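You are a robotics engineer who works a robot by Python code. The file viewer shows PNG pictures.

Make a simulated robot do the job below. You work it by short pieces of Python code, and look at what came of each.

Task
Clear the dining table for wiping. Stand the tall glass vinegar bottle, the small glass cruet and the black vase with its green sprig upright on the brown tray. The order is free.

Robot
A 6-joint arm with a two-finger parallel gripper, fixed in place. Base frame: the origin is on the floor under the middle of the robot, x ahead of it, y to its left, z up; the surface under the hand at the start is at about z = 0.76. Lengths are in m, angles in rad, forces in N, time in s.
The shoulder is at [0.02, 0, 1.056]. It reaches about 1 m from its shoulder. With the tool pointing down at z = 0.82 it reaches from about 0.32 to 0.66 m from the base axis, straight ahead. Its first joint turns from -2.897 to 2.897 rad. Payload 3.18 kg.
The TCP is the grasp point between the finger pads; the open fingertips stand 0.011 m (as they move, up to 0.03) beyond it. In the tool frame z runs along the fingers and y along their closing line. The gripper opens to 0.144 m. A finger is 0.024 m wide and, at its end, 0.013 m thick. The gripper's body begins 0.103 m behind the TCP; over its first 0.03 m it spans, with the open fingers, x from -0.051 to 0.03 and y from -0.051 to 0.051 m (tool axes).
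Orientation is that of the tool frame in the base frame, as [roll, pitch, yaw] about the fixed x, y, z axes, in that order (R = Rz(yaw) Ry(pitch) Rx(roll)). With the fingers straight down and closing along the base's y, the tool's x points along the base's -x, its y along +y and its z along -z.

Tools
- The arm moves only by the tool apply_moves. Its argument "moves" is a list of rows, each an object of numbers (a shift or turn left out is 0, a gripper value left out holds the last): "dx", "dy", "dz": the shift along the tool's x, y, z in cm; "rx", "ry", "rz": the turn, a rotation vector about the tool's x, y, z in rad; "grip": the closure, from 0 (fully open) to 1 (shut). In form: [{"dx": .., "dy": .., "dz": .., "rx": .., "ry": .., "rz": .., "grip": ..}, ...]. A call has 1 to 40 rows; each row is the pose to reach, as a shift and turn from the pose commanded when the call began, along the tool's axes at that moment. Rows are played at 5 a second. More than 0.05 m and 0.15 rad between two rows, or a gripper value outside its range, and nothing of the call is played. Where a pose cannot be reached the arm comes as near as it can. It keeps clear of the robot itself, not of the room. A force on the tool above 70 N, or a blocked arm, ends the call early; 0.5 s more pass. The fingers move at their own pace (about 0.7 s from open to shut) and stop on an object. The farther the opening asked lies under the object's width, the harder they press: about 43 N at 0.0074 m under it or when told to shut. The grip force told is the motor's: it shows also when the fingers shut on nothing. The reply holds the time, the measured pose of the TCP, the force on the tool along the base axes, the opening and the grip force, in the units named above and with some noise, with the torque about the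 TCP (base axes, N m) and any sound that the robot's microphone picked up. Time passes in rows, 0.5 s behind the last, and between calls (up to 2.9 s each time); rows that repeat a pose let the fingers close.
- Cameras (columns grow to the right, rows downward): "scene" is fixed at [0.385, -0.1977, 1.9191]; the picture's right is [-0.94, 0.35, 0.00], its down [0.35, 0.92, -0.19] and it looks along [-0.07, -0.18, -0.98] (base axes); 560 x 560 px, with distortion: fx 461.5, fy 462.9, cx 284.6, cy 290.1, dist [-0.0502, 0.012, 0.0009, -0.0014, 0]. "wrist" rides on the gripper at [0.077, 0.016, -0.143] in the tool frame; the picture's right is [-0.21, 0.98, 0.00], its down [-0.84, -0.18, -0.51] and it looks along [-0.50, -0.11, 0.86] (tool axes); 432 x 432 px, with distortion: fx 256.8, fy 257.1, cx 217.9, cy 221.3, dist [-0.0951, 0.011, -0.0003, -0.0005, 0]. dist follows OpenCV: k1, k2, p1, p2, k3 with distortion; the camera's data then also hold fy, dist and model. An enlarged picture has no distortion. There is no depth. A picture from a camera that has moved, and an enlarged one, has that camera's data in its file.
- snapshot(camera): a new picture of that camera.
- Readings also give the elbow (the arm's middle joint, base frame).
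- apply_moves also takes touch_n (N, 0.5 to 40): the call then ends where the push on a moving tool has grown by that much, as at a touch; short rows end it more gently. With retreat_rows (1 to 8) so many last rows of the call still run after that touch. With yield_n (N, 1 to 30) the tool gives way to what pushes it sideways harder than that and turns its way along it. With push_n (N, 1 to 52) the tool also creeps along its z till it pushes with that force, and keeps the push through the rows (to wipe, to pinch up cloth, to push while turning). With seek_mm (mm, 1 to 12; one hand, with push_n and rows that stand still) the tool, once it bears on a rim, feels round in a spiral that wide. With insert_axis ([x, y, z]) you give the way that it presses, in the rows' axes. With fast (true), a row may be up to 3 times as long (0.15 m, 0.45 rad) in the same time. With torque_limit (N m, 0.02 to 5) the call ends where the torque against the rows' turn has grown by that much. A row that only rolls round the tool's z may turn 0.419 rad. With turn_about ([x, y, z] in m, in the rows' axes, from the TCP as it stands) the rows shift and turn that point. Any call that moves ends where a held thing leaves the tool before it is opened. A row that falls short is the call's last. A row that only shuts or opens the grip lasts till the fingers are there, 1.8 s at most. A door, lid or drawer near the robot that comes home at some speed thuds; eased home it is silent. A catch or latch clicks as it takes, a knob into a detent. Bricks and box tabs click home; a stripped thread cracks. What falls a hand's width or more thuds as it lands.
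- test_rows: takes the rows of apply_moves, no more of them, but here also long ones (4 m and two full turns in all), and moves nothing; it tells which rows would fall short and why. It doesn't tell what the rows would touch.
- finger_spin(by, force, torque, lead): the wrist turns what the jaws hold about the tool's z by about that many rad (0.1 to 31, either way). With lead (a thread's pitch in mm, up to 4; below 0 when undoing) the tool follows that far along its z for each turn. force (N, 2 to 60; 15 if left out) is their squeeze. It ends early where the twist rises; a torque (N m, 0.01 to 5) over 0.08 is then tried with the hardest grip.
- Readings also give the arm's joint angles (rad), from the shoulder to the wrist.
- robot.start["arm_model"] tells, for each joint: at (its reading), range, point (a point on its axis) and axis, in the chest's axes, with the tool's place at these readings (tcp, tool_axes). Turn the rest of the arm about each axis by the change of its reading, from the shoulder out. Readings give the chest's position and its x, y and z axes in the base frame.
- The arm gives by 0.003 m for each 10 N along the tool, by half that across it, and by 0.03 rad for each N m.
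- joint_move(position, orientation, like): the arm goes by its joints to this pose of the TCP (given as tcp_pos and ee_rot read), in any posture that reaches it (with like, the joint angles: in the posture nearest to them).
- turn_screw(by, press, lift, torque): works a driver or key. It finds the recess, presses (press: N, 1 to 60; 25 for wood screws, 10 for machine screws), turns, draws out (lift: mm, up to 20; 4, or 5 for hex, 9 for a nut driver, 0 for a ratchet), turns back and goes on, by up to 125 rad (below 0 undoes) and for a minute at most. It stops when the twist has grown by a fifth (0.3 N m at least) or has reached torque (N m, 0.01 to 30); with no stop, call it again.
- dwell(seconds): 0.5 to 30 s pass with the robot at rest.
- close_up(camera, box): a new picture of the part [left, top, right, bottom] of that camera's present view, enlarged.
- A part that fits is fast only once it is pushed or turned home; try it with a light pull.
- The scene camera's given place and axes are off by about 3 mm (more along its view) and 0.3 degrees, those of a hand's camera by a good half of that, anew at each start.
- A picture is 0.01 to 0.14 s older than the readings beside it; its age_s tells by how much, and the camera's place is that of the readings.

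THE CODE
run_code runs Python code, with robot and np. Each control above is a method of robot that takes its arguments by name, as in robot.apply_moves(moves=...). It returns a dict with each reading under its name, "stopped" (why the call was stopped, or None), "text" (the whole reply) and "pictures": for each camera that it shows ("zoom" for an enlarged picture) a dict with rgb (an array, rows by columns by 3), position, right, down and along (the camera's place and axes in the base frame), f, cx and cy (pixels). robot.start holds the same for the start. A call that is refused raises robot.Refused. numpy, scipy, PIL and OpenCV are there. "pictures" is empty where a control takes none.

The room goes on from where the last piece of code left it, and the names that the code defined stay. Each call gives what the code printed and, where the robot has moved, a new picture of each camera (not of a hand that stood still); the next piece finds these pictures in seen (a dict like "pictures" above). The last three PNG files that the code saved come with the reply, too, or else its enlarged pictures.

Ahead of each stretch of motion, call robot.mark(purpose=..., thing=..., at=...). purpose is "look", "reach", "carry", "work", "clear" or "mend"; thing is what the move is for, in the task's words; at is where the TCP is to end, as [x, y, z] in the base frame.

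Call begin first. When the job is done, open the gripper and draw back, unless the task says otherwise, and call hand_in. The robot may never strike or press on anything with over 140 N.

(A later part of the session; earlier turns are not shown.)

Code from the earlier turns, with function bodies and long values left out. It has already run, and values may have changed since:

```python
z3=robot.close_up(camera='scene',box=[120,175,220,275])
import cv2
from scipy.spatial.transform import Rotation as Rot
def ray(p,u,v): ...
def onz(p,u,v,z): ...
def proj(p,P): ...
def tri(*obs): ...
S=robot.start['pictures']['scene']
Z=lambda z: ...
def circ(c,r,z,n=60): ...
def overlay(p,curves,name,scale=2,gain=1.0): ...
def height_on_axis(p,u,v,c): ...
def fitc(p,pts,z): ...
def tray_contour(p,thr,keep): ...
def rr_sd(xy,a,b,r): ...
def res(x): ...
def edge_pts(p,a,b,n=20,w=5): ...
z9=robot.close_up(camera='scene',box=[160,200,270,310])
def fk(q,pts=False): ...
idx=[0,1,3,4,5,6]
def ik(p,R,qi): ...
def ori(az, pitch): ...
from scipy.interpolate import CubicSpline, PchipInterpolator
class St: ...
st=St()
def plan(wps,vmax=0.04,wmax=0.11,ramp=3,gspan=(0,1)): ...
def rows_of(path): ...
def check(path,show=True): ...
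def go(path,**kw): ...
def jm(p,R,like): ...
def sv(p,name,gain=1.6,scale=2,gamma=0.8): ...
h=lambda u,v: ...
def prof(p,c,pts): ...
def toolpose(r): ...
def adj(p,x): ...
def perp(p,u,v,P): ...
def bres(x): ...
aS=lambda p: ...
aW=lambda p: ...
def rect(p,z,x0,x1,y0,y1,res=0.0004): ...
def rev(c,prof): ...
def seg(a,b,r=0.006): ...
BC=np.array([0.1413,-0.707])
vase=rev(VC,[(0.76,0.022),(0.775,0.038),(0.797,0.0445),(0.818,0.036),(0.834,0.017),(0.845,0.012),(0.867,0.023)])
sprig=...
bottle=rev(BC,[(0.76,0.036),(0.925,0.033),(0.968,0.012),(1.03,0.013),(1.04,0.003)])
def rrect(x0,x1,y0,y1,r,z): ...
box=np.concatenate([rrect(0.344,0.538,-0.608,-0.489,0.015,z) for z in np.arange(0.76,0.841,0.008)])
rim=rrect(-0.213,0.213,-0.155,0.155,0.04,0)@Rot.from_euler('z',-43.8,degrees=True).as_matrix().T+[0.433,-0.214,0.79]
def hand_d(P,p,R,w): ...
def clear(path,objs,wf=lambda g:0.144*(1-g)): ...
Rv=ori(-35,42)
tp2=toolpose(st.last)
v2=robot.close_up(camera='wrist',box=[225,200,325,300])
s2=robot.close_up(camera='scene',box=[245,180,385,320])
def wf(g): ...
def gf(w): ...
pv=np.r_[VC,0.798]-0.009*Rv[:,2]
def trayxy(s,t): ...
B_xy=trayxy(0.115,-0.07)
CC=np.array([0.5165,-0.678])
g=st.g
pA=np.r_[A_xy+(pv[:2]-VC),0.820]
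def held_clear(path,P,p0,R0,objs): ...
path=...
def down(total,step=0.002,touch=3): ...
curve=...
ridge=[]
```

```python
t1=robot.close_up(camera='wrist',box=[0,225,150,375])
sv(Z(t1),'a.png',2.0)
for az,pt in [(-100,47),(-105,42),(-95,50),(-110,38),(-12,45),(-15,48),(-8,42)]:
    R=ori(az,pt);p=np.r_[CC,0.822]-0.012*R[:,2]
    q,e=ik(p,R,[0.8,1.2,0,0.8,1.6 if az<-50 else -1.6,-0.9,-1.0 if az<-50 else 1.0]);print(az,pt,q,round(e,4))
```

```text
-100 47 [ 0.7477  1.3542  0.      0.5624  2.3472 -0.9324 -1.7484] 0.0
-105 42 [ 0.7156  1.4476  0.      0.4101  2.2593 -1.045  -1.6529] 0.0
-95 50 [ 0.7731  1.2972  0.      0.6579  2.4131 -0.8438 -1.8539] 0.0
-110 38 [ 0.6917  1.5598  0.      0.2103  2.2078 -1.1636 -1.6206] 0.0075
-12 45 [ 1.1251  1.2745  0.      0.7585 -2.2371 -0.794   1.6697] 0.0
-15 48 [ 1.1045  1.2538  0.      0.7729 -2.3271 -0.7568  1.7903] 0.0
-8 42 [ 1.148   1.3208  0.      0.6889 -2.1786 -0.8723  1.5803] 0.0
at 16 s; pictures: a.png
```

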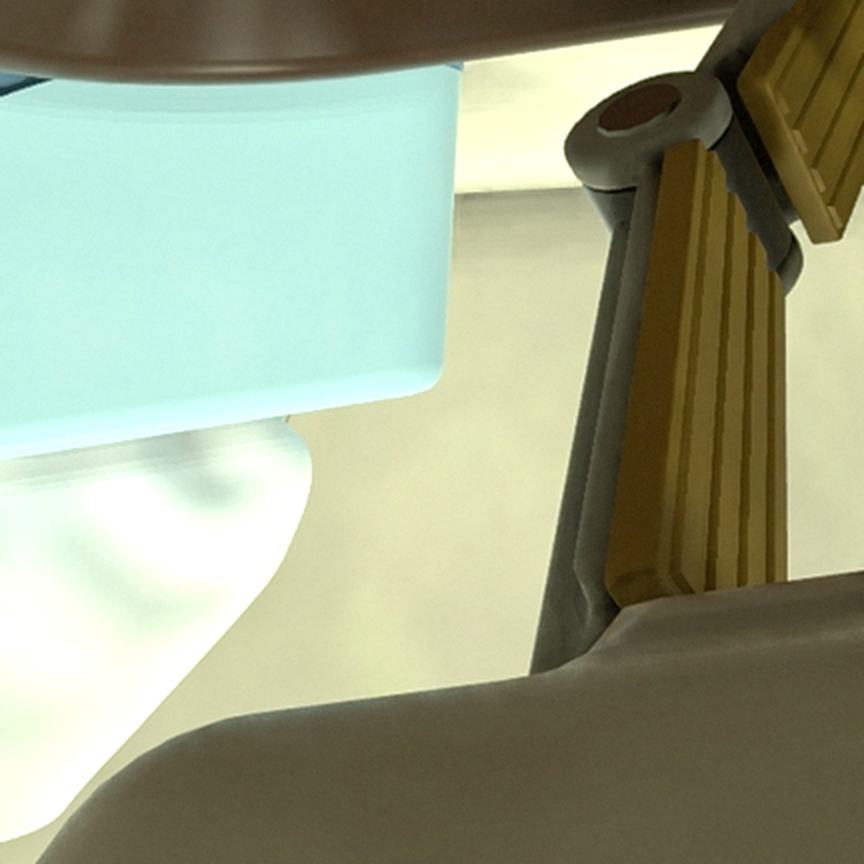

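```python
from matplotlib.path import Path as _P
```

```text
Traceback (most recent call last):
  File "code25", line 2, in <module>
    from matplotlib.path import Path as _P
ModuleNotFoundError: No module named 'matplotlib'
at 16 s; pictures: none, as the robot has not moved
```

```python
def inside(p,poly,P):
    m=np.zeros((2000,2000),np.uint8);cv2.fillPoly(m,[np.array(poly,np.int32)+500],1);m=cv2.dilate(m,np.ones((7,7),np.uint8))
    q=np.clip(np.round(proj(p,P)).astype(int)+500,0,1999);return m[q[:,1],q[:,0]]>0
G=np.stack(np.meshgrid(np.arange(0.34,0.55,0.003),np.arange(-0.61,-0.48,0.003),np.arange(0.84,0.95,0.003)),-1).reshape(-1,3)
H=lambda L:[h(*q) for q in L]
m=inside(aS(Z(z9)),[(141,218),(152,240),(175,263),(205,275),(240,270),(280,248),(320,210),(345,175),(362,153),(390,160),(411,188),(400,207),(375,232),(372,258),(330,275),(250,297),(150,320),(97,322),(96,285),(115,248)],G)
m&=inside(aW(Z(v2)),H([(256,570),(400,625),(520,690),(620,705),(797,698),(778,530),(760,450),(760,380),(720,255),(720,150),(265,150),(268,270),(300,480)]),G)
m&=inside(aW(Z(t1)),H([(285,380),(288,422),(311,460),(305,510),(275,575),(60,820),(0,843),(-600,900),(-600,400)]),G)
tissue=G[m];print(len(tissue),tissue.min(0),tissue.max(0))
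for z in (0.85,0.87,0.89,0.91,0.92):
    s=tissue[np.abs(tissue[:,2]-z)<0.002];print(z,s.min(0),s.max(0))
print('box top corner',[onz(aS(Z(z9)),u,v,0.84) for u,v in [(41,255),(60,220),(400,127),(90,410),(455,300)]])
for z in (0.835,0.84,0.845):print(z,onz(aS(Z(z9)),95,412,z),proj(aW(Z(t1)),onz(aS(Z(z9)),95,412,z))*2)
cruet=rev(CC,[(0.76,0.026),(0.838,0.0265),(0.864,0.0145),(0.867,0.0185),(0.88,0.0185),(0.88,0.001)])
wall=np.stack(np.meshgrid(np.arange(0,0.8,0.01),[-0.793],np.arange(0.76,1.3,0.01)),-1).reshape(-1,3)
for az,pt,zc in [(-100,47,.822),(-95,50,.822),(-100,47,.826),(-12,45,.822),(-15,48,.822),(-20,52,.822),(-53,60,.872)]:
    R=ori(az,pt);p=np.r_[CC,zc]-0.010*R[:,2];print(az,pt,zc)
    clear([(p-s*R[:,2],R,gf(0.075)) for s in np.linspace(0,0.12,13)],dict(tissue=tissue,box=box,wall=wall,cruet=cruet),wf)
```

```text
9945 [ 0.376 -0.589  0.84 ] [ 0.514 -0.511  0.921]
0.85 [ 0.376 -0.586  0.849] [ 0.511 -0.526  0.849]
0.87 [ 0.376 -0.58   0.87 ] [ 0.511 -0.52   0.87 ]
0.89 [ 0.379 -0.571  0.891] [ 0.505 -0.514  0.891]
0.91 [ 0.394 -0.565  0.909] [ 0.487 -0.511  0.909]
0.92 [ 0.448 -0.559  0.921] [ 0.478 -0.523  0.921]
box top corner [array([ 0.5327, -0.5889,  0.84  ]), array([ 0.5188, -0.6022,  0.84  ]), array([ 0.351 , -0.5889,  0.84  ]), array([ 0.5344, -0.5087,  0.84  ]), array([ 0.3555, -0.4984,  0.84  ])]
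0.835 [ 0.5332 -0.5083  0.835 ] [[440.404  340.8285]]
0.84 [ 0.5325 -0.5069  0.84  ] [[439.738  361.0339]]
0.845 [ 0.5318 -0.5055  0.845 ] [[439.0615 381.555 ]]
-100 47 0.822
tissue: -0.004 body row 1/13
box: 0.015 cam row 1/13
wall: 0.086 pad row 1/13
cruet: 0.011 pad row 1/13
-95 50 0.822
tissue: -0.003 body row 2/13
box: 0.019 cam row 1/13
wall: 0.090 pad row 1/13
cruet: 0.011 pad row 3/13
-100 47 0.826
tissue: -0.002 body row 3/13
box: 0.019 cam row 1/13
wall: 0.086 pad row 1/13
cruet: 0.011 pad row 1/13
-12 45 0.822
tissue: 0.023 knuckle row 3/13
box: 0.005 knuckle row 3/13
wall: 0.058 knuckle row 1/13
cruet: 0.011 pad row 1/13
-15 48 0.822
tissue: 0.023 knuckle row 3/13
box: 0.004 knuckle row 1/13
wall: 0.058 knuckle row 1/13
cruet: 0.011 pad row 3/13
-20 52 0.822
tissue: 0.011 cam row 1/13
box: 0.004 knuckle row 3/13
wall: 0.059 knuckle row 1/13
cruet: 0.011 pad row 3/13
-53 60 0.872
tissue: 0.022 cam row 1/13
box: 0.047 pad row 1/13
wall: 0.069 pad row 1/13
cruet: 0.015 pad row 1/13
at 16 s; pictures: none, as the robot has not moved
```

```python
def radial(p): return np.degrees(np.arctan2(p[1]+0.0003,p[0]-0.02))
def azp(R): return np.degrees(np.arctan2(-R[0,1],R[1,1])),np.degrees(np.arctan2(-R[2,2],np.hypot(R[0,2],R[1,2])))
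def plan2(wps,vmax=0.04,wmax=0.11,ramp=3):
    """wps: (pos, azimuth offset from radial, pitch, grip)"""
    a,t=azp(st.R);X0=np.array([np.r_[st.p,a-radial(st.p),t,st.g]]+[np.r_[w[0],w[1],w[2],w[3]] for w in wps])
    k=np.r_[0,np.cumsum(np.maximum(np.linalg.norm(np.diff(X0[:,:3],axis=0),axis=1),1e-3))]
    f=PchipInterpolator(k,X0);u=np.linspace(0,k[-1],400);X=f(u);Rs=Rot.from_matrix([ori(radial(x)+x[3],x[4]) for x in X])
    ds=np.maximum(np.linalg.norm(np.diff(X[:,:3],axis=0),axis=1)/vmax,(Rs[:-1].inv()*Rs[1:]).magnitude()/wmax);s=np.r_[0,np.cumsum(ds)]
    n=2
    while True:
        v=np.array([min(1,(i+1)/(ramp+1),(n-i)/(ramp+1)) for i in range(n)])
        if v.sum()>=s[-1]:break
        n+=1
    return [(x[:3],ori(radial(x)+x[3],x[4]),float(np.clip(x[5],0,1))) for x in f(np.interp(np.cumsum(v)/v.sum()*s[-1],s,u))]
st.p=np.array([0.5437,-0.2423,0.8078]);st.R=Rv
dv=np.r_[st.p[:2]-pv[:2],0.003];vaseT=vase+dv;sprigT=sprig+dv
Rc=ori(radial(CC),61);pc=np.r_[CC,0.8725]-0.014*Rc[:,2];prec=pc-0.06*Rc[:,2];print(pc,prec)
go_=0.28;gc=gf(0.068)
b1=st.p-0.06*Rv[:,2];b2=st.p-0.115*Rv[:,2]
rel=[(st.p,Rv,go_)]
g_old=st.g;st.g=go_
path=rel+plan2([(b1,-35-radial(b1),42,go_),(b2+[0,0,0.012],-33-radial(b2),43,go_),(np.array([0.435,-0.25,0.975]),0,52,0.4),(np.array([0.415,-0.42,1.01]),0,58,gc),(np.array([0.452,-0.585,0.995]),0,61,gc),(prec,0,61,gc)],vmax=0.042,ramp=2)
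st.g=g_old
check(path);clear(path,dict(vase=vaseT,sprig=sprigT,tissue=tissue,box=box,cruet=cruet,rim=rim),wf)
```

```text
[ 0.5125 -0.6725  0.8847] [ 0.4953 -0.6491  0.9372]
[ 0.5437 -0.2423  0.8078] 0.28 q [ 0.34  0.76  2.24  0.31 -0.71 -0.06] err 0.0 cam [ 0.4236 -0.1387  0.8463] wrist [ 0.38 -0.13  0.99]
[ 0.5352 -0.2364  0.8161] 0.28 q [ 0.33  0.73  2.28  0.32 -0.71 -0.06] err 0.0 cam [ 0.4154 -0.1324  0.8546] wrist [ 0.37 -0.12  0.99]
[ 0.519  -0.225   0.8337] 0.28 q [ 0.32  0.67  2.34  0.34 -0.72 -0.06] err 0.0 cam [ 0.3992 -0.121   0.8722] wrist [ 0.36 -0.11  1.01]
[ 0.4965 -0.2081  0.862 ] 0.28 q [ 0.3   0.56  2.44  0.35 -0.7  -0.07] err 0.0 cam [ 0.3756 -0.1056  0.9007] wrist [ 0.33 -0.1   1.04]
[ 0.4761 -0.1936  0.8927] 0.28 q [ 0.29  0.44  2.51  0.36 -0.64 -0.09] err 0.0 cam [ 0.3531 -0.0944  0.9335] wrist [ 0.31 -0.09  1.07]
[ 0.4582 -0.2028  0.9264] 0.3 q [ 0.36  0.3   2.51  0.32 -0.46 -0.15] err 0.0 cam [ 0.3345 -0.1075  0.974 ] wrist [ 0.3  -0.1   1.12]
[ 0.4442 -0.2253  0.956 ] 0.35 q [ 0.47  0.19  2.45  0.19 -0.22 -0.14] err 0.0 cam [ 0.3211 -0.1351  1.0138] wrist [ 0.29 -0.14  1.16]
[ 0.4334 -0.2563  0.9779] 0.41 q [ 0.55  0.15  2.37 -0.   -0.03  0.  ] err 0.0 cam [ 0.3158 -0.1647  1.0444] wrist [ 0.3  -0.17  1.19]
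[ 0.426  -0.2932  0.991 ] 0.46 q [ 0.63  0.16  2.28  0.    0.08 -0.  ] err 0.0 cam [ 0.317  -0.1948  1.0623] wrist [ 0.3  -0.2   1.21]
[ 0.4207 -0.3315  1.0004] 0.51 q [ 0.69  0.18  2.19  0.    0.17 -0.  ] err 0.0 cam [ 0.3197 -0.2273  1.0751] wrist [ 0.31 -0.24  1.22]
[ 0.4169 -0.3707  1.0067] 0.54 q [ 0.75  0.23  2.1   0.    0.24 -0.  ] err 0.0 cam [ 0.3235 -0.2616  1.0842] wrist [ 0.31 -0.27  1.23]
[ 0.4151 -0.4103  1.0099] 0.56 q [ 0.8   0.28  1.99  0.    0.3  -0.  ] err 0.0 cam [ 0.3285 -0.2974  1.0897] wrist [ 0.32 -0.31  1.23]
[ 0.4167 -0.4501  1.0095] 0.56 q [ 0.85  0.35  1.88  0.    0.37 -0.  ] err 0.0 cam [ 0.3361 -0.3344  1.0917] wrist [ 0.33 -0.35  1.24]
[ 0.4231 -0.4893  1.0074] 0.56 q [ 0.88  0.44  1.74  0.    0.44 -0.  ] err 0.0 cam [ 0.3472 -0.3721  1.0918] wrist [ 0.34 -0.39  1.24]
[ 0.4327 -0.5278  1.0039] 0.56 q [ 0.91  0.53  1.59  0.    0.51 -0.  ] err 0.0 cam [ 0.3605 -0.4096  1.0902] wrist [ 0.35 -0.42  1.24]
[ 0.4447 -0.5654  0.9987] 0.56 q [0.93 0.63 1.43 0.   0.58 0.  ] err 0.0 cam [ 0.3753 -0.4464  1.0862] wrist [ 0.37 -0.46  1.23]
[ 0.4593 -0.6008  0.9886] 0.56 q [0.94 0.73 1.25 0.   0.65 0.  ] err 0.0 cam [ 0.3915 -0.481   1.0764] wrist [ 0.38 -0.5   1.22]
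[ 0.4767 -0.6276  0.9651] 0.56 q [0.94 0.85 1.1  0.   0.68 0.  ] err 0.0 cam [ 0.4092 -0.5077  1.0529] wrist [ 0.4  -0.52  1.2 ]
[ 0.4889 -0.6423  0.9467] 0.56 q [0.94 0.93 1.   0.   0.71 0.  ] err 0.0 cam [ 0.4212 -0.5225  1.0344] wrist [ 0.41 -0.54  1.18]
[ 0.4953 -0.6491  0.9372] 0.56 q [0.94 0.97 0.95 0.   0.72 0.  ] err 0.0 cam [ 0.4274 -0.5294  1.025 ] wrist [ 0.42 -0.55  1.17]
every row is in reach
vase: 0.010 pad row 2/20
sprig: 0.026 link row 1/20
tissue: 0.045 pad row 17/20
box: 0.069 pad row 20/20
cruet: 0.038 pad row 20/20
rim: 0.030 knuckle row 1/20
at 16 s; pictures: scene, wrist
```

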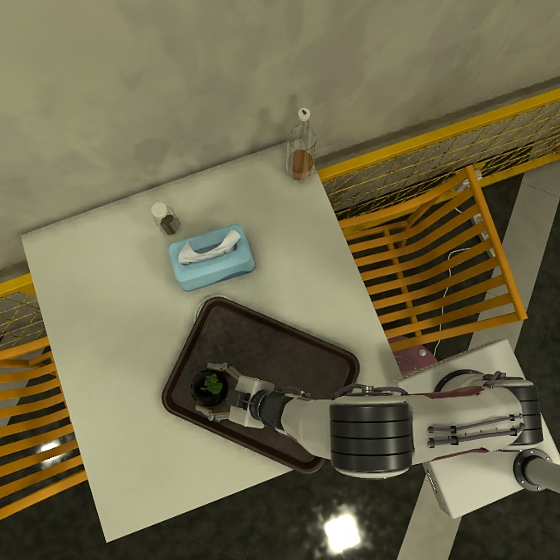

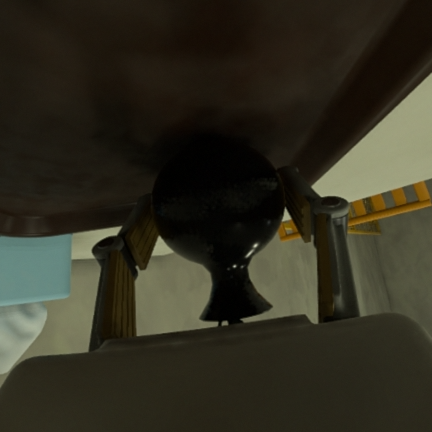

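```python
b2=st.p-0.105*Rv[:,2]+[0,0,0.006]
robot.mark(purpose='clear',thing='black vase with its green sprig',at=[float(x) for x in b2])
st.g=go_
path=[(st.p.copy(),Rv,go_)]+plan([(st.p-0.06*Rv[:,2],Rv,go_),(b2,Rv,go_)],vmax=0.035,ramp=2)
r=go(path)
```

```text
time_s: 18.4
tcp_pos: [0.4797, -0.1987, 0.8848]
ee_rot: [-3.139, 0.837, 2.538]
force: [0.2, -0.2, 0.0]
torque: [0.01, 0.01, -0.02]
gripper_width: 0.1033
finger_force: 0.5
joint angles: [0.278, 0.476, 0.0, 2.494, 0.4, -0.679, -0.093]
elbow: [0.225, -0.0606, 1.3893]
joints allow a turn about the tool's z of: [2.967, -2.793]
chest position: [-0.0, -0.0003, 1.0561]
chest axes: [[1.0, 0.0, 0.0], [0.0, 1.0, 0.0], [0.0, 0.0, 1.0]]
cmd [ 0.4798 -0.1975  0.8841]
at 18 s; pictures: scene, wrist
```

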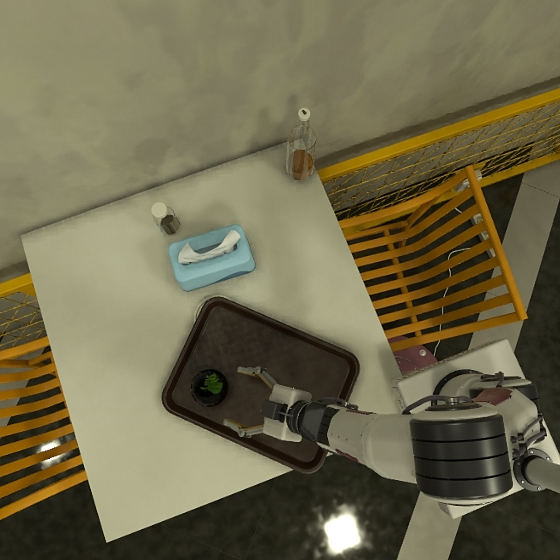

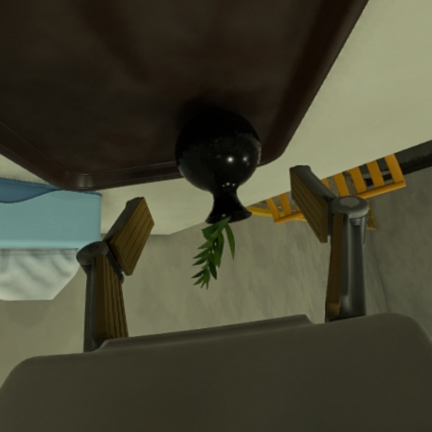

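```python
path=plan2([(np.array([0.452,-0.205,0.935]),0,46,0.32),(np.array([0.43,-0.27,0.98]),0,52,0.42),(np.array([0.415,-0.42,1.005]),0,58,gc),(np.array([0.452,-0.585,0.992]),0,61,gc),(prec,0,61,gc)],vmax=0.042,ramp=2)
q=st.q
for p,R,g in path[:9]:q,e=ik(p,R,q);print(np.round(q[idx],2),round(e,4))
clear(path,dict(vase=vaseT,sprig=sprigT,tissue=tissue,box=box,cruet=cruet),wf)
ok=min(hand_d(np.r_[sprigT,tissue],p,R,wf(g))[0] for p,R,g in path)>0.025
if ok:
    robot.mark(purpose='reach',thing='small glass cruet',at=[float(x) for x in pc])
    r=go(path)
```

```text
[ 0.3   0.45  2.51  0.34 -0.65 -0.08] 0.0
[ 0.36  0.37  2.52  0.19 -0.57 -0.06] 0.0
[ 0.45  0.24  2.51 -0.   -0.37  0.  ] 0.0
[ 0.52  0.17  2.44 -0.   -0.17  0.  ] 0.0
[ 0.59  0.15  2.35 -0.   -0.02  0.  ] 0.0
[ 0.66  0.18  2.25  0.    0.09 -0.  ] 0.0
[ 0.73  0.21  2.15  0.    0.19 -0.  ] 0.0
[ 0.79  0.27  2.04  0.    0.27 -0.  ] 0.0
[ 0.84  0.34  1.92  0.    0.33 -0.  ] 0.0
vase: 0.062 pad row 1/16
sprig: 0.043 pad row 1/16
tissue: 0.042 pad row 13/16
box: 0.069 pad row 16/16
cruet: 0.038 pad row 16/16
time_s: 22.4
tcp_pos: [0.4958, -0.6494, 0.9377]
ee_rot: [-3.141, 0.502, 2.2]
force: [0.4, -0.1, 0.4]
torque: [-0.01, 0.03, -0.01]
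gripper_width: 0.0636
finger_force: 0.1
joint angles: [0.939, 0.972, 0.0, 0.935, -0.003, 0.731, 0.007]
elbow: [0.2239, -0.2782, 1.2422]
joints allow a turn about the tool's z of: [2.967, -2.967]
chest position: [-0.0, -0.0003, 1.0561]
chest axes: [[1.0, 0.0, 0.0], [0.0, 1.0, 0.0], [0.0, 0.0, 1.0]]
cmd [ 0.4953 -0.6491  0.9372]
at 22 s; pictures: scene, wrist
```

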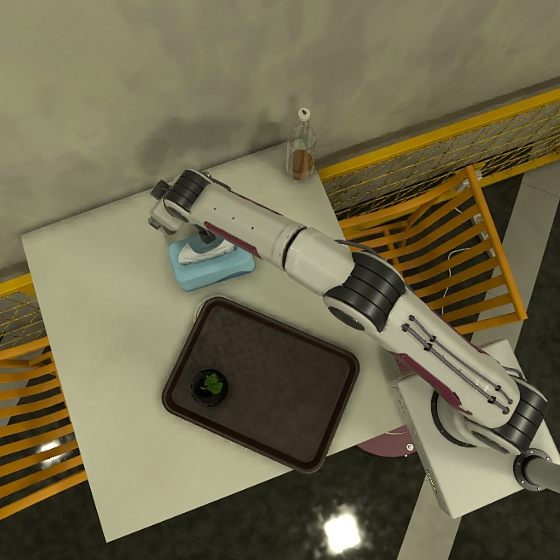

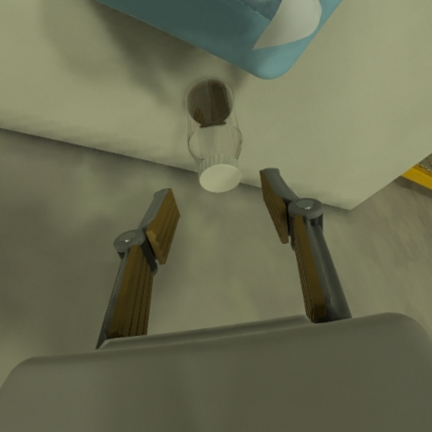

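```python
u1=robot.close_up(camera='wrist',box=[145,65,295,215]);tp4=toolpose(st.last)
overlay(aW(Z(u1)),[circ(CC,r,z) for z,r in [(0.76,0.026),(0.838,0.0265),(0.867,0.0185),(0.879,0.0185)]],'a.png',2,1.6)
print(tri((aW(Z(u1)),(219.5-145)*432/150,(178-65)*432/150),(aS(Z(z3)),220,194),(aW(Z(v2)),*h(205,545))))
```

```text
(array([ 0.5155, -0.6781,  0.8785]), [0.0013, 0.001, 0.0012])
at 22 s; pictures: a.png
```

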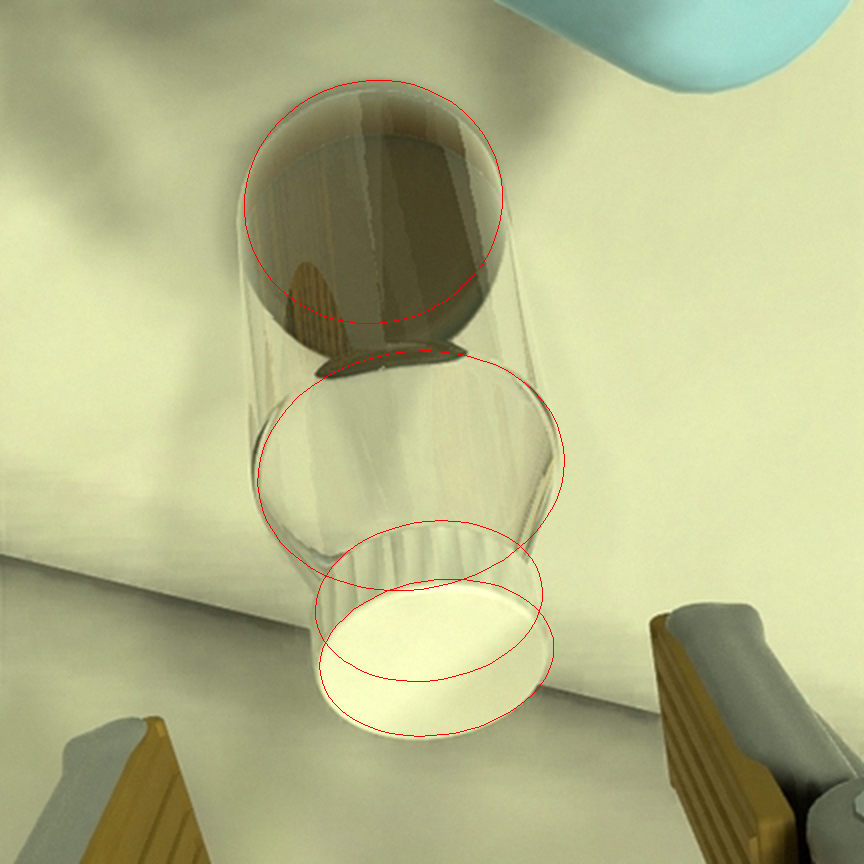

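```python
CC=np.array([0.5157,-0.6786]);pc=np.r_[CC,0.873]-0.0165*Rc[:,2]
off=np.array(st.last['tcp_pos'])-st.p
robot.mark(purpose='reach',thing='small glass cruet',at=[float(x) for x in pc])
path=plan([(pc-0.5*off,Rc,st.g)],vmax=0.02,ramp=2)
clear(path,dict(tissue=tissue,box=box,cruet=cruet),lambda g:0.0636)
path+=[path[-1],(path[-1][0],Rc,0.9)]
r=go(path)
```

```text
tissue: 0.029 cam row 5/5
box: 0.048 pad row 4/5
cruet: 0.012 pad row 5/5
time_s: 24.8
tcp_pos: [0.511, -0.6729, 0.8886]
ee_rot: [-3.142, 0.503, 2.198]
force: [0.0, 1.0, -0.9]
mean force: [0.07, -0.15, 0.12]
torque: [0.01, 0.02, 0.05]
gripper_width: 0.0367
finger_force: 42.8
joint angles: [0.939, 1.133, 0.0, 0.749, -0.003, 0.756, 0.005]
elbow: [0.243, -0.3, 1.187]
joints allow a turn about the tool's z of: [2.967, -2.967]
chest position: [-0.0, -0.0003, 1.0561]
chest axes: [[1.0, 0.0, 0.0], [0.0, 1.0, 0.0], [0.0, 0.0, 1.0]]
cmd [ 0.5107 -0.672   0.8872]
at 25 s; pictures: scene, wrist
```

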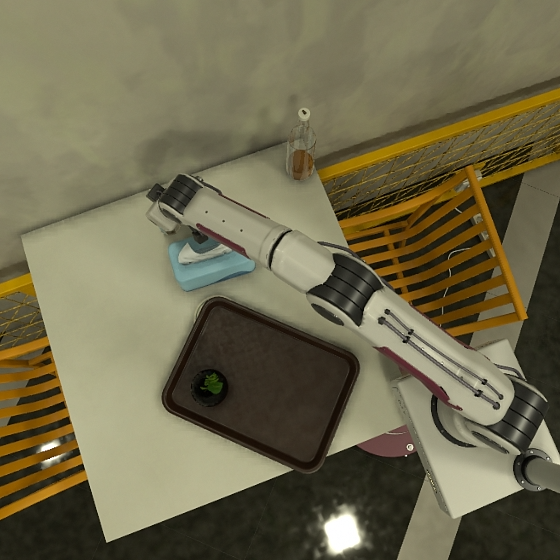

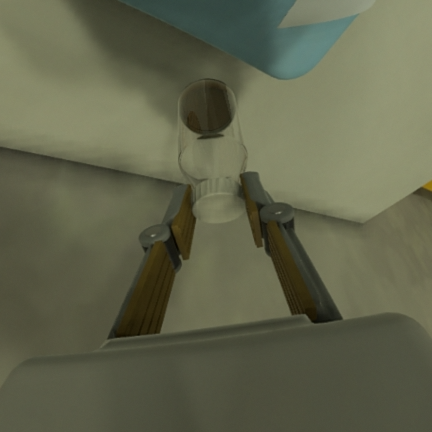

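```python
W5=seen['wrist'];tp5=toolpose(st.last);pcg=st.p.copy();g=st.g
cruet=rev(CC,[(0.76,0.001),(0.76,0.026),(0.838,0.0265),(0.864,0.0145),(0.867,0.0185),(0.88,0.0185),(0.88,0.001)])
RB=ori(radial(B_xy),61);pB=np.r_[B_xy-0.0165*RB[:2,2],pcg[2]+0.018]
path=plan2([(pcg+[0,0,0.04],0,61,g),(np.array([0.503,-0.658,0.99]),0,61,g),(np.array([0.485,-0.612,1.062]),0,61,g),(np.array([0.47,-0.525,1.085]),0,61,g),(np.array([0.461,-0.42,1.04]),0,61,g),(pB+[0,-0.008,0.05],0,61,g),(pB,0,61,g)],vmax=0.033,ramp=3)
check(path);clear(path,dict(box=box,tissue=tissue,vase=vaseT,sprig=sprigT),lambda g:0.037);held_clear(path,cruet,pcg,Rc,dict(box=box,tissue=tissue,rim=rim,vase=vaseT))
clear([(pB-[0,0,0.015],RB,0)],dict(vase=vaseT,sprig=sprigT),lambda g:0.065)
```

```text
[ 0.5107 -0.672   0.895 ] 0.9 q [ 0.94  1.12  0.76  0.    0.76 -0.  ] err 0.0 cam [ 0.4429 -0.5522  0.9828] wrist [ 0.43 -0.57  1.13]
[ 0.5107 -0.672   0.9107] 0.9 q [ 0.94  1.1   0.74  0.    0.79 -0.  ] err 0.0 cam [ 0.443  -0.5522  0.9985] wrist [ 0.43 -0.57  1.14]
[ 0.5106 -0.6717  0.9343] 0.9 q [0.94 1.09 0.71 0.   0.84 0.  ] err 0.0 cam [ 0.4429 -0.5519  1.022 ] wrist [ 0.43 -0.57  1.17]
[ 0.5072 -0.6659  0.9649] 0.9 q [0.94 1.04 0.72 0.   0.88 0.  ] err 0.0 cam [ 0.4394 -0.5462  1.0527] wrist [ 0.43 -0.56  1.2 ]
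[ 0.5022 -0.6565  0.9944] 0.9 q [0.94 0.97 0.76 0.   0.9  0.  ] err 0.0 cam [ 0.4342 -0.5369  1.0822] wrist [ 0.43 -0.55  1.23]
[ 0.4965 -0.6441  1.0227] 0.9 q [0.93 0.91 0.82 0.   0.91 0.  ] err 0.0 cam [ 0.428  -0.5247  1.1104] wrist [ 0.42 -0.54  1.26]
[ 0.4898 -0.6274  1.0484] 0.9 q [0.93 0.83 0.89 0.   0.91 0.  ] err 0.0 cam [ 0.4207 -0.5084  1.1361] wrist [ 0.41 -0.52  1.28]
[ 0.4828 -0.6031  1.0666] 0.9 q [0.92 0.74 1.01 0.   0.89 0.  ] err 0.0 cam [ 0.4123 -0.485   1.1543] wrist [ 0.4 -0.5  1.3]
[ 0.4771 -0.5742  1.0772] 0.9 q [0.9  0.65 1.15 0.   0.84 0.  ] err 0.0 cam [ 0.4045 -0.4573  1.1649] wrist [ 0.4  -0.47  1.31]
[ 0.4724 -0.5438  1.0836] 0.9 q [0.88 0.57 1.27 0.   0.8  0.  ] err 0.0 cam [ 0.3973 -0.4285  1.1714] wrist [ 0.39 -0.44  1.32]
[ 0.4686 -0.5127  1.0841] 0.9 q [0.85 0.49 1.39 0.   0.75 0.  ] err 0.0 cam [ 0.3906 -0.3994  1.1718] wrist [ 0.38 -0.42  1.32]
[ 0.4655 -0.4827  1.0756] 0.9 q [ 0.83  0.44  1.51  0.    0.69 -0.  ] err 0.0 cam [ 0.3845 -0.3715  1.1634] wrist [ 0.38 -0.39  1.31]
[ 0.463  -0.4546  1.0619] 0.9 q [ 0.8   0.39  1.63  0.    0.62 -0.  ] err 0.0 cam [ 0.3791 -0.3456  1.1497] wrist [ 0.37 -0.36  1.29]
[ 0.4613 -0.4279  1.0454] 0.9 q [ 0.77  0.36  1.73  0.    0.55 -0.  ] err 0.0 cam [ 0.3743 -0.3213  1.1332] wrist [ 0.37 -0.34  1.28]
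[ 0.4605 -0.4027  1.0268] 0.9 q [ 0.74  0.34  1.82  0.    0.48 -0.  ] err 0.0 cam [ 0.3704 -0.2987  1.1145] wrist [ 0.37 -0.32  1.26]
[ 0.4599 -0.3799  1.0052] 0.9 q [ 0.71  0.33  1.91  0.    0.4  -0.  ] err 0.0 cam [ 0.3669 -0.2785  1.0929] wrist [ 0.36 -0.3   1.24]
[ 0.4595 -0.3608  0.9804] 0.9 q [ 0.69  0.34  1.98  0.    0.31 -0.  ] err 0.0 cam [ 0.364  -0.2617  1.0681] wrist [ 0.36 -0.28  1.21]
[ 0.4593 -0.3484  0.9516] 0.9 q [ 0.67  0.37  2.04  0.    0.23 -0.  ] err 0.0 cam [ 0.3622 -0.251   1.0394] wrist [ 0.36 -0.27  1.18]
[ 0.4593 -0.3434  0.9286] 0.9 q [ 0.66  0.41  2.07  0.    0.16 -0.  ] err 0.0 cam [ 0.3615 -0.2467  1.0164] wrist [ 0.36 -0.26  1.16]
[ 0.4593 -0.3416  0.913 ] 0.9 q [ 0.66  0.43  2.09  0.    0.12 -0.  ] err 0.0 cam [ 0.3612 -0.2451  1.0008] wrist [ 0.36 -0.26  1.15]
[ 0.4593 -0.3413  0.9052] 0.9 q [ 0.66  0.45  2.09  0.    0.09 -0.  ] err 0.0 cam [ 0.3612 -0.2449  0.9929] wrist [ 0.36 -0.26  1.14]
every row is in reach
box: 0.055 pad row 1/21
tissue: 0.036 cam row 1/21
vase: 0.076 pad row 21/21
sprig: 0.049 knuckle row 21/21
held-box 0.039 row 4/21
held-tissue 0.029 row 9/21
held-rim 0.056 row 19/21
held-vase 0.060 row 21/21
vase: 0.059 knuckle row 1/1
sprig: 0.035 link row 1/1
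at 25 s; pictures: scene, wrist
```

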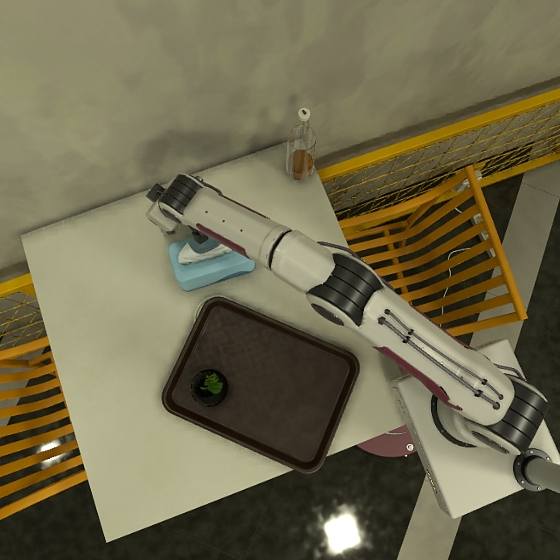

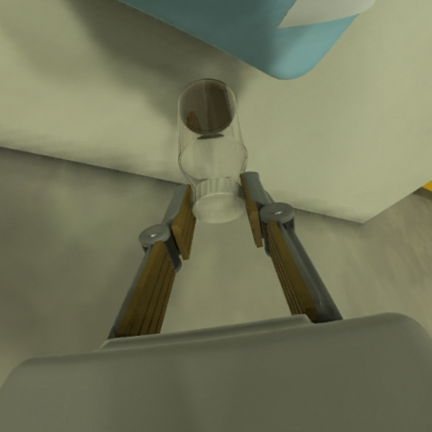

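```python
robot.mark(purpose='carry',thing='small glass cruet',at=[float(pB[0]),float(pB[1]),float(pcg[2]+0.005)])
r=go(path)
```

```text
time_s: 29.6
tcp_pos: [0.4597, -0.341, 0.9059]
ee_rot: [-3.135, 0.502, 2.481]
force: [0.2, -0.9, -1.5]
torque: [-0.02, 0.02, 0.03]
gripper_width: 0.0367
finger_force: 43.2
joint angles: [0.656, 0.45, 0.0, 2.086, -0.075, 0.103, 0.077]
elbow: [0.1851, -0.1264, 1.395]
joints allow a turn about the tool's z of: [3.142, -3.142]
chest position: [-0.0, -0.0003, 1.0561]
chest axes: [[1.0, 0.0, 0.0], [0.0, 1.0, 0.0], [0.0, 0.0, 1.0]]
cmd [ 0.4593 -0.3413  0.9052]
at 30 s; pictures: scene, wrist
```

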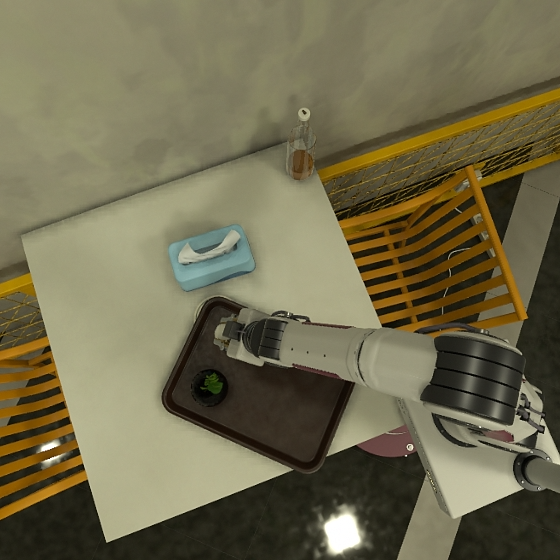

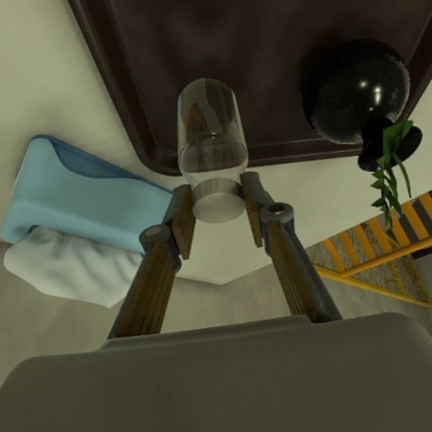

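```python
p_before=st.p.copy()
r=down(0.022,0.002,3)
```

```text
time_s: 32.1
tcp_pos: [0.4601, -0.3413, 0.8911]
ee_rot: [-3.135, 0.502, 2.482]
force: [0.6, -0.3, 0.1]
torque: [0.03, 0.02, 0.0]
gripper_width: 0.0367
finger_force: 42.4
joint angles: [0.656, 0.48, 0.0, 2.096, -0.126, 0.063, 0.127]
elbow: [0.1919, -0.1325, 1.3895]
joints allow a turn about the tool's z of: [3.316, -3.316]
chest position: [-0.0, -0.0003, 1.0561]
chest axes: [[1.0, 0.0, 0.0], [0.0, 1.0, 0.0], [0.0, 0.0, 1.0]]
stopped in row 10: the force on the tool changed by as much as was asked; the commanded pose now lies on the row's line, as far along as the tool got
cmd [ 0.4601 -0.3413  0.8911]
at 32 s; pictures: scene, wrist
```

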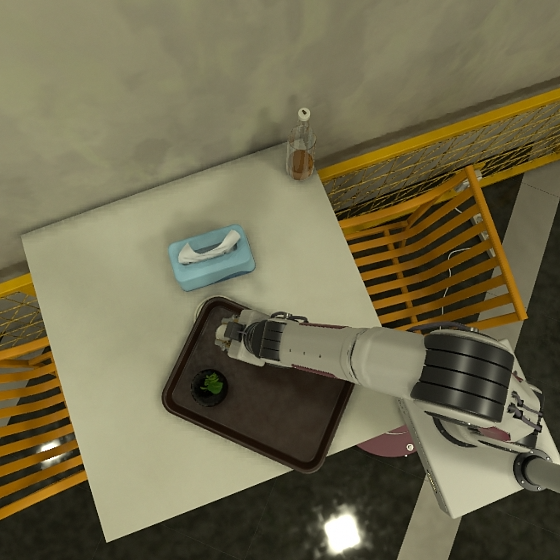

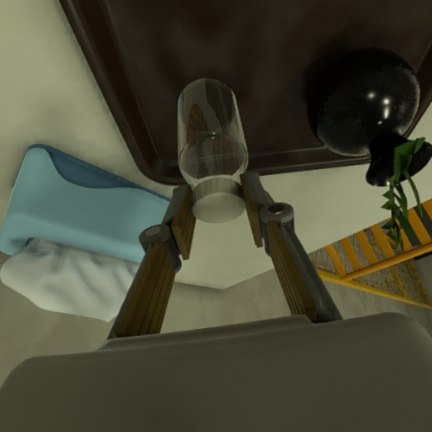

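```python
st.p=np.r_[p_before[:2],0.8905];st.R=RB
cruetT=cruet+np.r_[B_xy-CC,0.0025]
go2=gf(0.068);b3=st.p-0.06*RB[:,2]
robot.mark(purpose='clear',thing='small glass cruet',at=[float(x) for x in b3])
st.g=go2
path=[(st.p.copy(),RB,go2)]+plan([(b3,RB,go2)],vmax=0.035,ramp=2)
r=go(path)
Rb=ori(radial(BC),35);pb=np.r_[BC,0.885]-0.006*Rb[:,2];ub=np.r_[Rb[:2,2]/np.linalg.norm(Rb[:2,2]),0];preb=np.r_[BC,0.935]-0.098*ub;gb=gf(0.112)
path=plan2([(np.array([0.355,-0.385,0.975]),0,55,0.45),(np.array([0.235,-0.475,0.975]),0,45,0.3),(np.array([0.14,-0.56,0.955]),0,37,gb),(preb,0,35,gb)],vmax=0.042,ramp=2)
check(path);clear(path,dict(cruet=cruetT,sprig=sprigT,tissue=tissue,box=box,bottle=bottle),wf)
```

```text
time_s: 34.2
tcp_pos: [0.4374, -0.3223, 0.9429]
ee_rot: [3.139, 0.503, 2.478]
force: [-0.2, 0.2, -0.3]
torque: [0.0, -0.01, 0.0]
gripper_width: 0.0633
finger_force: 0.2
joint angles: [0.661, 0.325, 0.0, 2.152, 0.009, 0.161, -0.005]
elbow: [0.1491, -0.0978, 1.4183]
joints allow a turn about the tool's z of: [2.967, -2.967]
chest position: [-0.0, -0.0003, 1.0561]
chest axes: [[1.0, 0.0, 0.0], [0.0, 1.0, 0.0], [0.0, 0.0, 1.0]]
cmd [ 0.4364 -0.3235  0.943 ]
[ 0.4266 -0.3309  0.9486] 0.55 q [ 0.68  0.3   2.17  0.    0.15 -0.  ] err 0.0 cam [ 0.3298 -0.2316  1.0347] wrist [ 0.32 -0.25  1.18]
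[ 0.4069 -0.3458  0.9594] 0.52 q [ 0.73  0.27  2.2   0.    0.13 -0.  ] err 0.0 cam [ 0.3133 -0.2408  1.0421] wrist [ 0.3  -0.25  1.19]
[ 0.3763 -0.369   0.972 ] 0.48 q [ 0.8   0.22  2.24  0.    0.1  -0.  ] err 0.0 cam [ 0.2884 -0.255   1.049 ] wrist [ 0.27 -0.26  1.19]
[ 0.3441 -0.3931  0.975 ] 0.44 q [ 0.88  0.2   2.28  0.    0.03 -0.  ] err 0.0 cam [ 0.2634 -0.2702  1.0458] wrist [ 0.24 -0.27  1.19]
[ 0.3115 -0.417   0.975 ] 0.39 q [ 0.96  0.2   2.32 -0.   -0.05  0.  ] err 0.0 cam [ 0.239  -0.2855  1.0389] wrist [ 0.22 -0.28  1.18]
[ 0.2789 -0.4409  0.975 ] 0.34 q [ 1.04  0.2   2.35 -0.   -0.13  0.  ] err 0.0 cam [ 0.2156 -0.3016  1.0317] wrist [ 0.19 -0.29  1.17]
[ 0.2468 -0.4655  0.975 ] 0.31 q [ 1.12  0.22  2.37 -0.   -0.21  0.  ] err 0.0 cam [ 0.1934 -0.3194  1.0244] wrist [ 0.17 -0.3   1.17]
[ 0.2149 -0.4904  0.974 ] 0.29 q [ 1.19  0.24  2.37 -0.   -0.29  0.  ] err 0.0 cam [ 0.1718 -0.3387  1.0162] wrist [ 0.14 -0.31  1.16]
[ 0.1826 -0.5141  0.969 ] 0.27 q [ 1.26  0.28  2.37 -0.   -0.38  0.  ] err 0.0 cam [ 0.15   -0.3581  1.0041] wrist [ 0.12 -0.32  1.14]
[ 0.1532 -0.5406  0.961 ] 0.26 q [ 1.33  0.34  2.35 -0.   -0.46  0.  ] err 0.0 cam [ 0.1305 -0.3815  0.9892] wrist [ 0.1  -0.34  1.13]
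[ 0.134  -0.5742  0.9502] 0.26 q [ 1.37  0.43  2.29 -0.   -0.51  0.  ] err 0.0 cam [ 0.1183 -0.4133  0.9727] wrist [ 0.09 -0.36  1.11]
[ 0.1269 -0.5982  0.9403] 0.26 q [ 1.39  0.49  2.23 -0.   -0.53  0.  ] err 0.0 cam [ 0.1143 -0.4367  0.9603] wrist [ 0.09 -0.38  1.09]
[ 0.1247 -0.6104  0.935 ] 0.26 q [ 1.4   0.52  2.2  -0.   -0.54  0.  ] err 0.0 cam [ 0.1132 -0.4487  0.9539] wrist [ 0.09 -0.4   1.09]
every row is in reach
cruet: 0.043 pad row 1/13
sprig: 0.054 pad row 1/13
tissue: 0.109 pad row 3/13
box: 0.127 pad row 7/13
bottle: 0.060 pad row 13/13
at 34 s; pictures: scene, wrist
```

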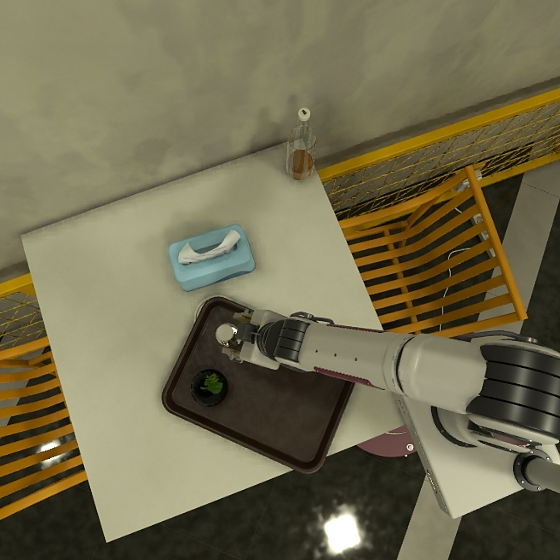

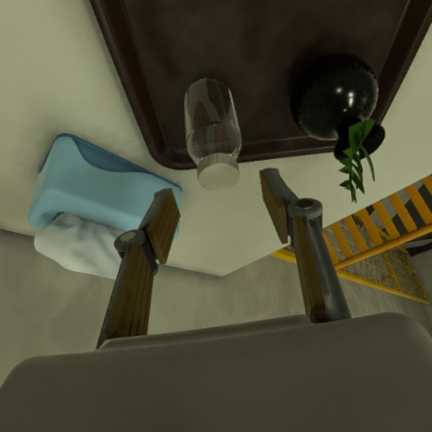

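```python
robot.mark(purpose='reach',thing='tall glass vinegar bottle',at=[float(x) for x in pb])
r=go(path)
u2=robot.close_up(camera='wrist',box=[85,85,355,355])
overlay(aW(Z(u2)),[circ(BC,r,z) for z,r in [(0.762,0.036),(0.8075,0.034),(0.885,0.034),(0.925,0.033),(0.968,0.012)]],'a.png',2,1.6)
```

```text
time_s: 37.7
tcp_pos: [0.1246, -0.6107, 0.9346]
ee_rot: [3.139, 0.961, 1.737]
force: [0.3, -0.5, 0.0]
torque: [0.01, 0.01, 0.0]
gripper_width: 0.107
finger_force: 0.1
joint angles: [1.401, 0.52, 0.0, 2.199, -0.003, -0.538, 0.003]
elbow: [0.0589, -0.2234, 1.3787]
joints allow a turn about the tool's z of: [2.967, -2.967]
chest position: [-0.0, -0.0003, 1.0561]
chest axes: [[1.0, 0.0, 0.0], [0.0, 1.0, 0.0], [0.0, 0.0, 1.0]]
cmd [ 0.1247 -0.6104  0.935 ]
at 38 s; pictures: scene, wrist, a.png
```

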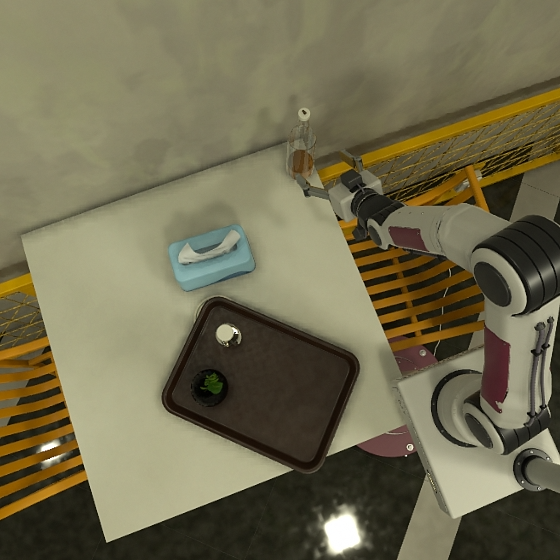

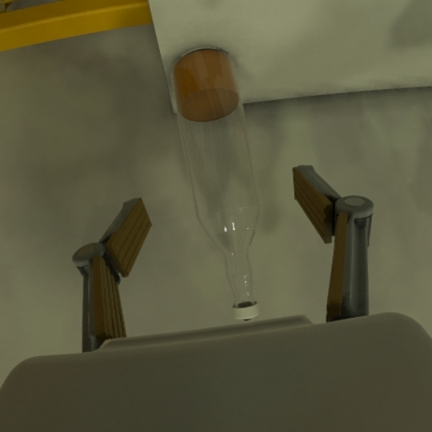

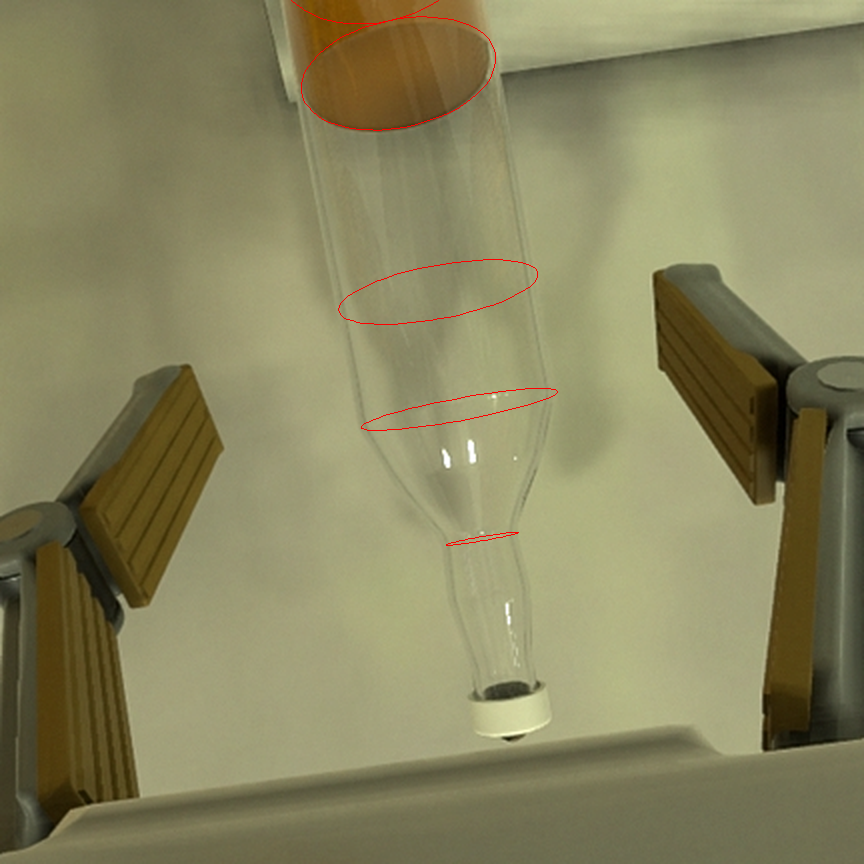

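```python
BC=np.array([0.1403,-0.7072]);pb=np.r_[BC,0.88]-0.006*Rb[:,2]
bottle=rev(BC,[(0.76,0.001),(0.76,0.036),(0.925,0.032),(0.968,0.012),(1.03,0.013),(1.04,0.003)])
robot.mark(purpose='reach',thing='tall glass vinegar bottle',at=[float(x) for x in pb])
path=plan([(pb,Rb,st.g)],vmax=0.028,ramp=2)
clear(path,dict(bottle=bottle,wall=wall),lambda g:0.107)
path+=[path[-1],(pb,Rb,0.72)]
r=go(path)
```

```text
bottle: 0.020 pad row 6/6
wall: 0.054 pad row 6/6
time_s: 40.3
tcp_pos: [0.1379, -0.7025, 0.8838]
ee_rot: [3.135, 0.961, 1.735]
force: [1.5, -0.7, 0.5]
mean force: [0.39, -0.31, 0.08]
torque: [0.0, -0.09, -0.02]
gripper_width: 0.0668
finger_force: 42.8
joint angles: [1.405, 0.764, 0.0, 1.878, -0.01, -0.463, 0.01]
elbow: [0.0703, -0.2952, 1.3128]
joints allow a turn about the tool's z of: [2.967, -2.967]
chest position: [-0.0, -0.0003, 1.0561]
chest axes: [[1.0, 0.0, 0.0], [0.0, 1.0, 0.0], [0.0, 0.0, 1.0]]
cmd [ 0.1395 -0.7024  0.8834]
at 40 s; pictures: scene, wrist
```

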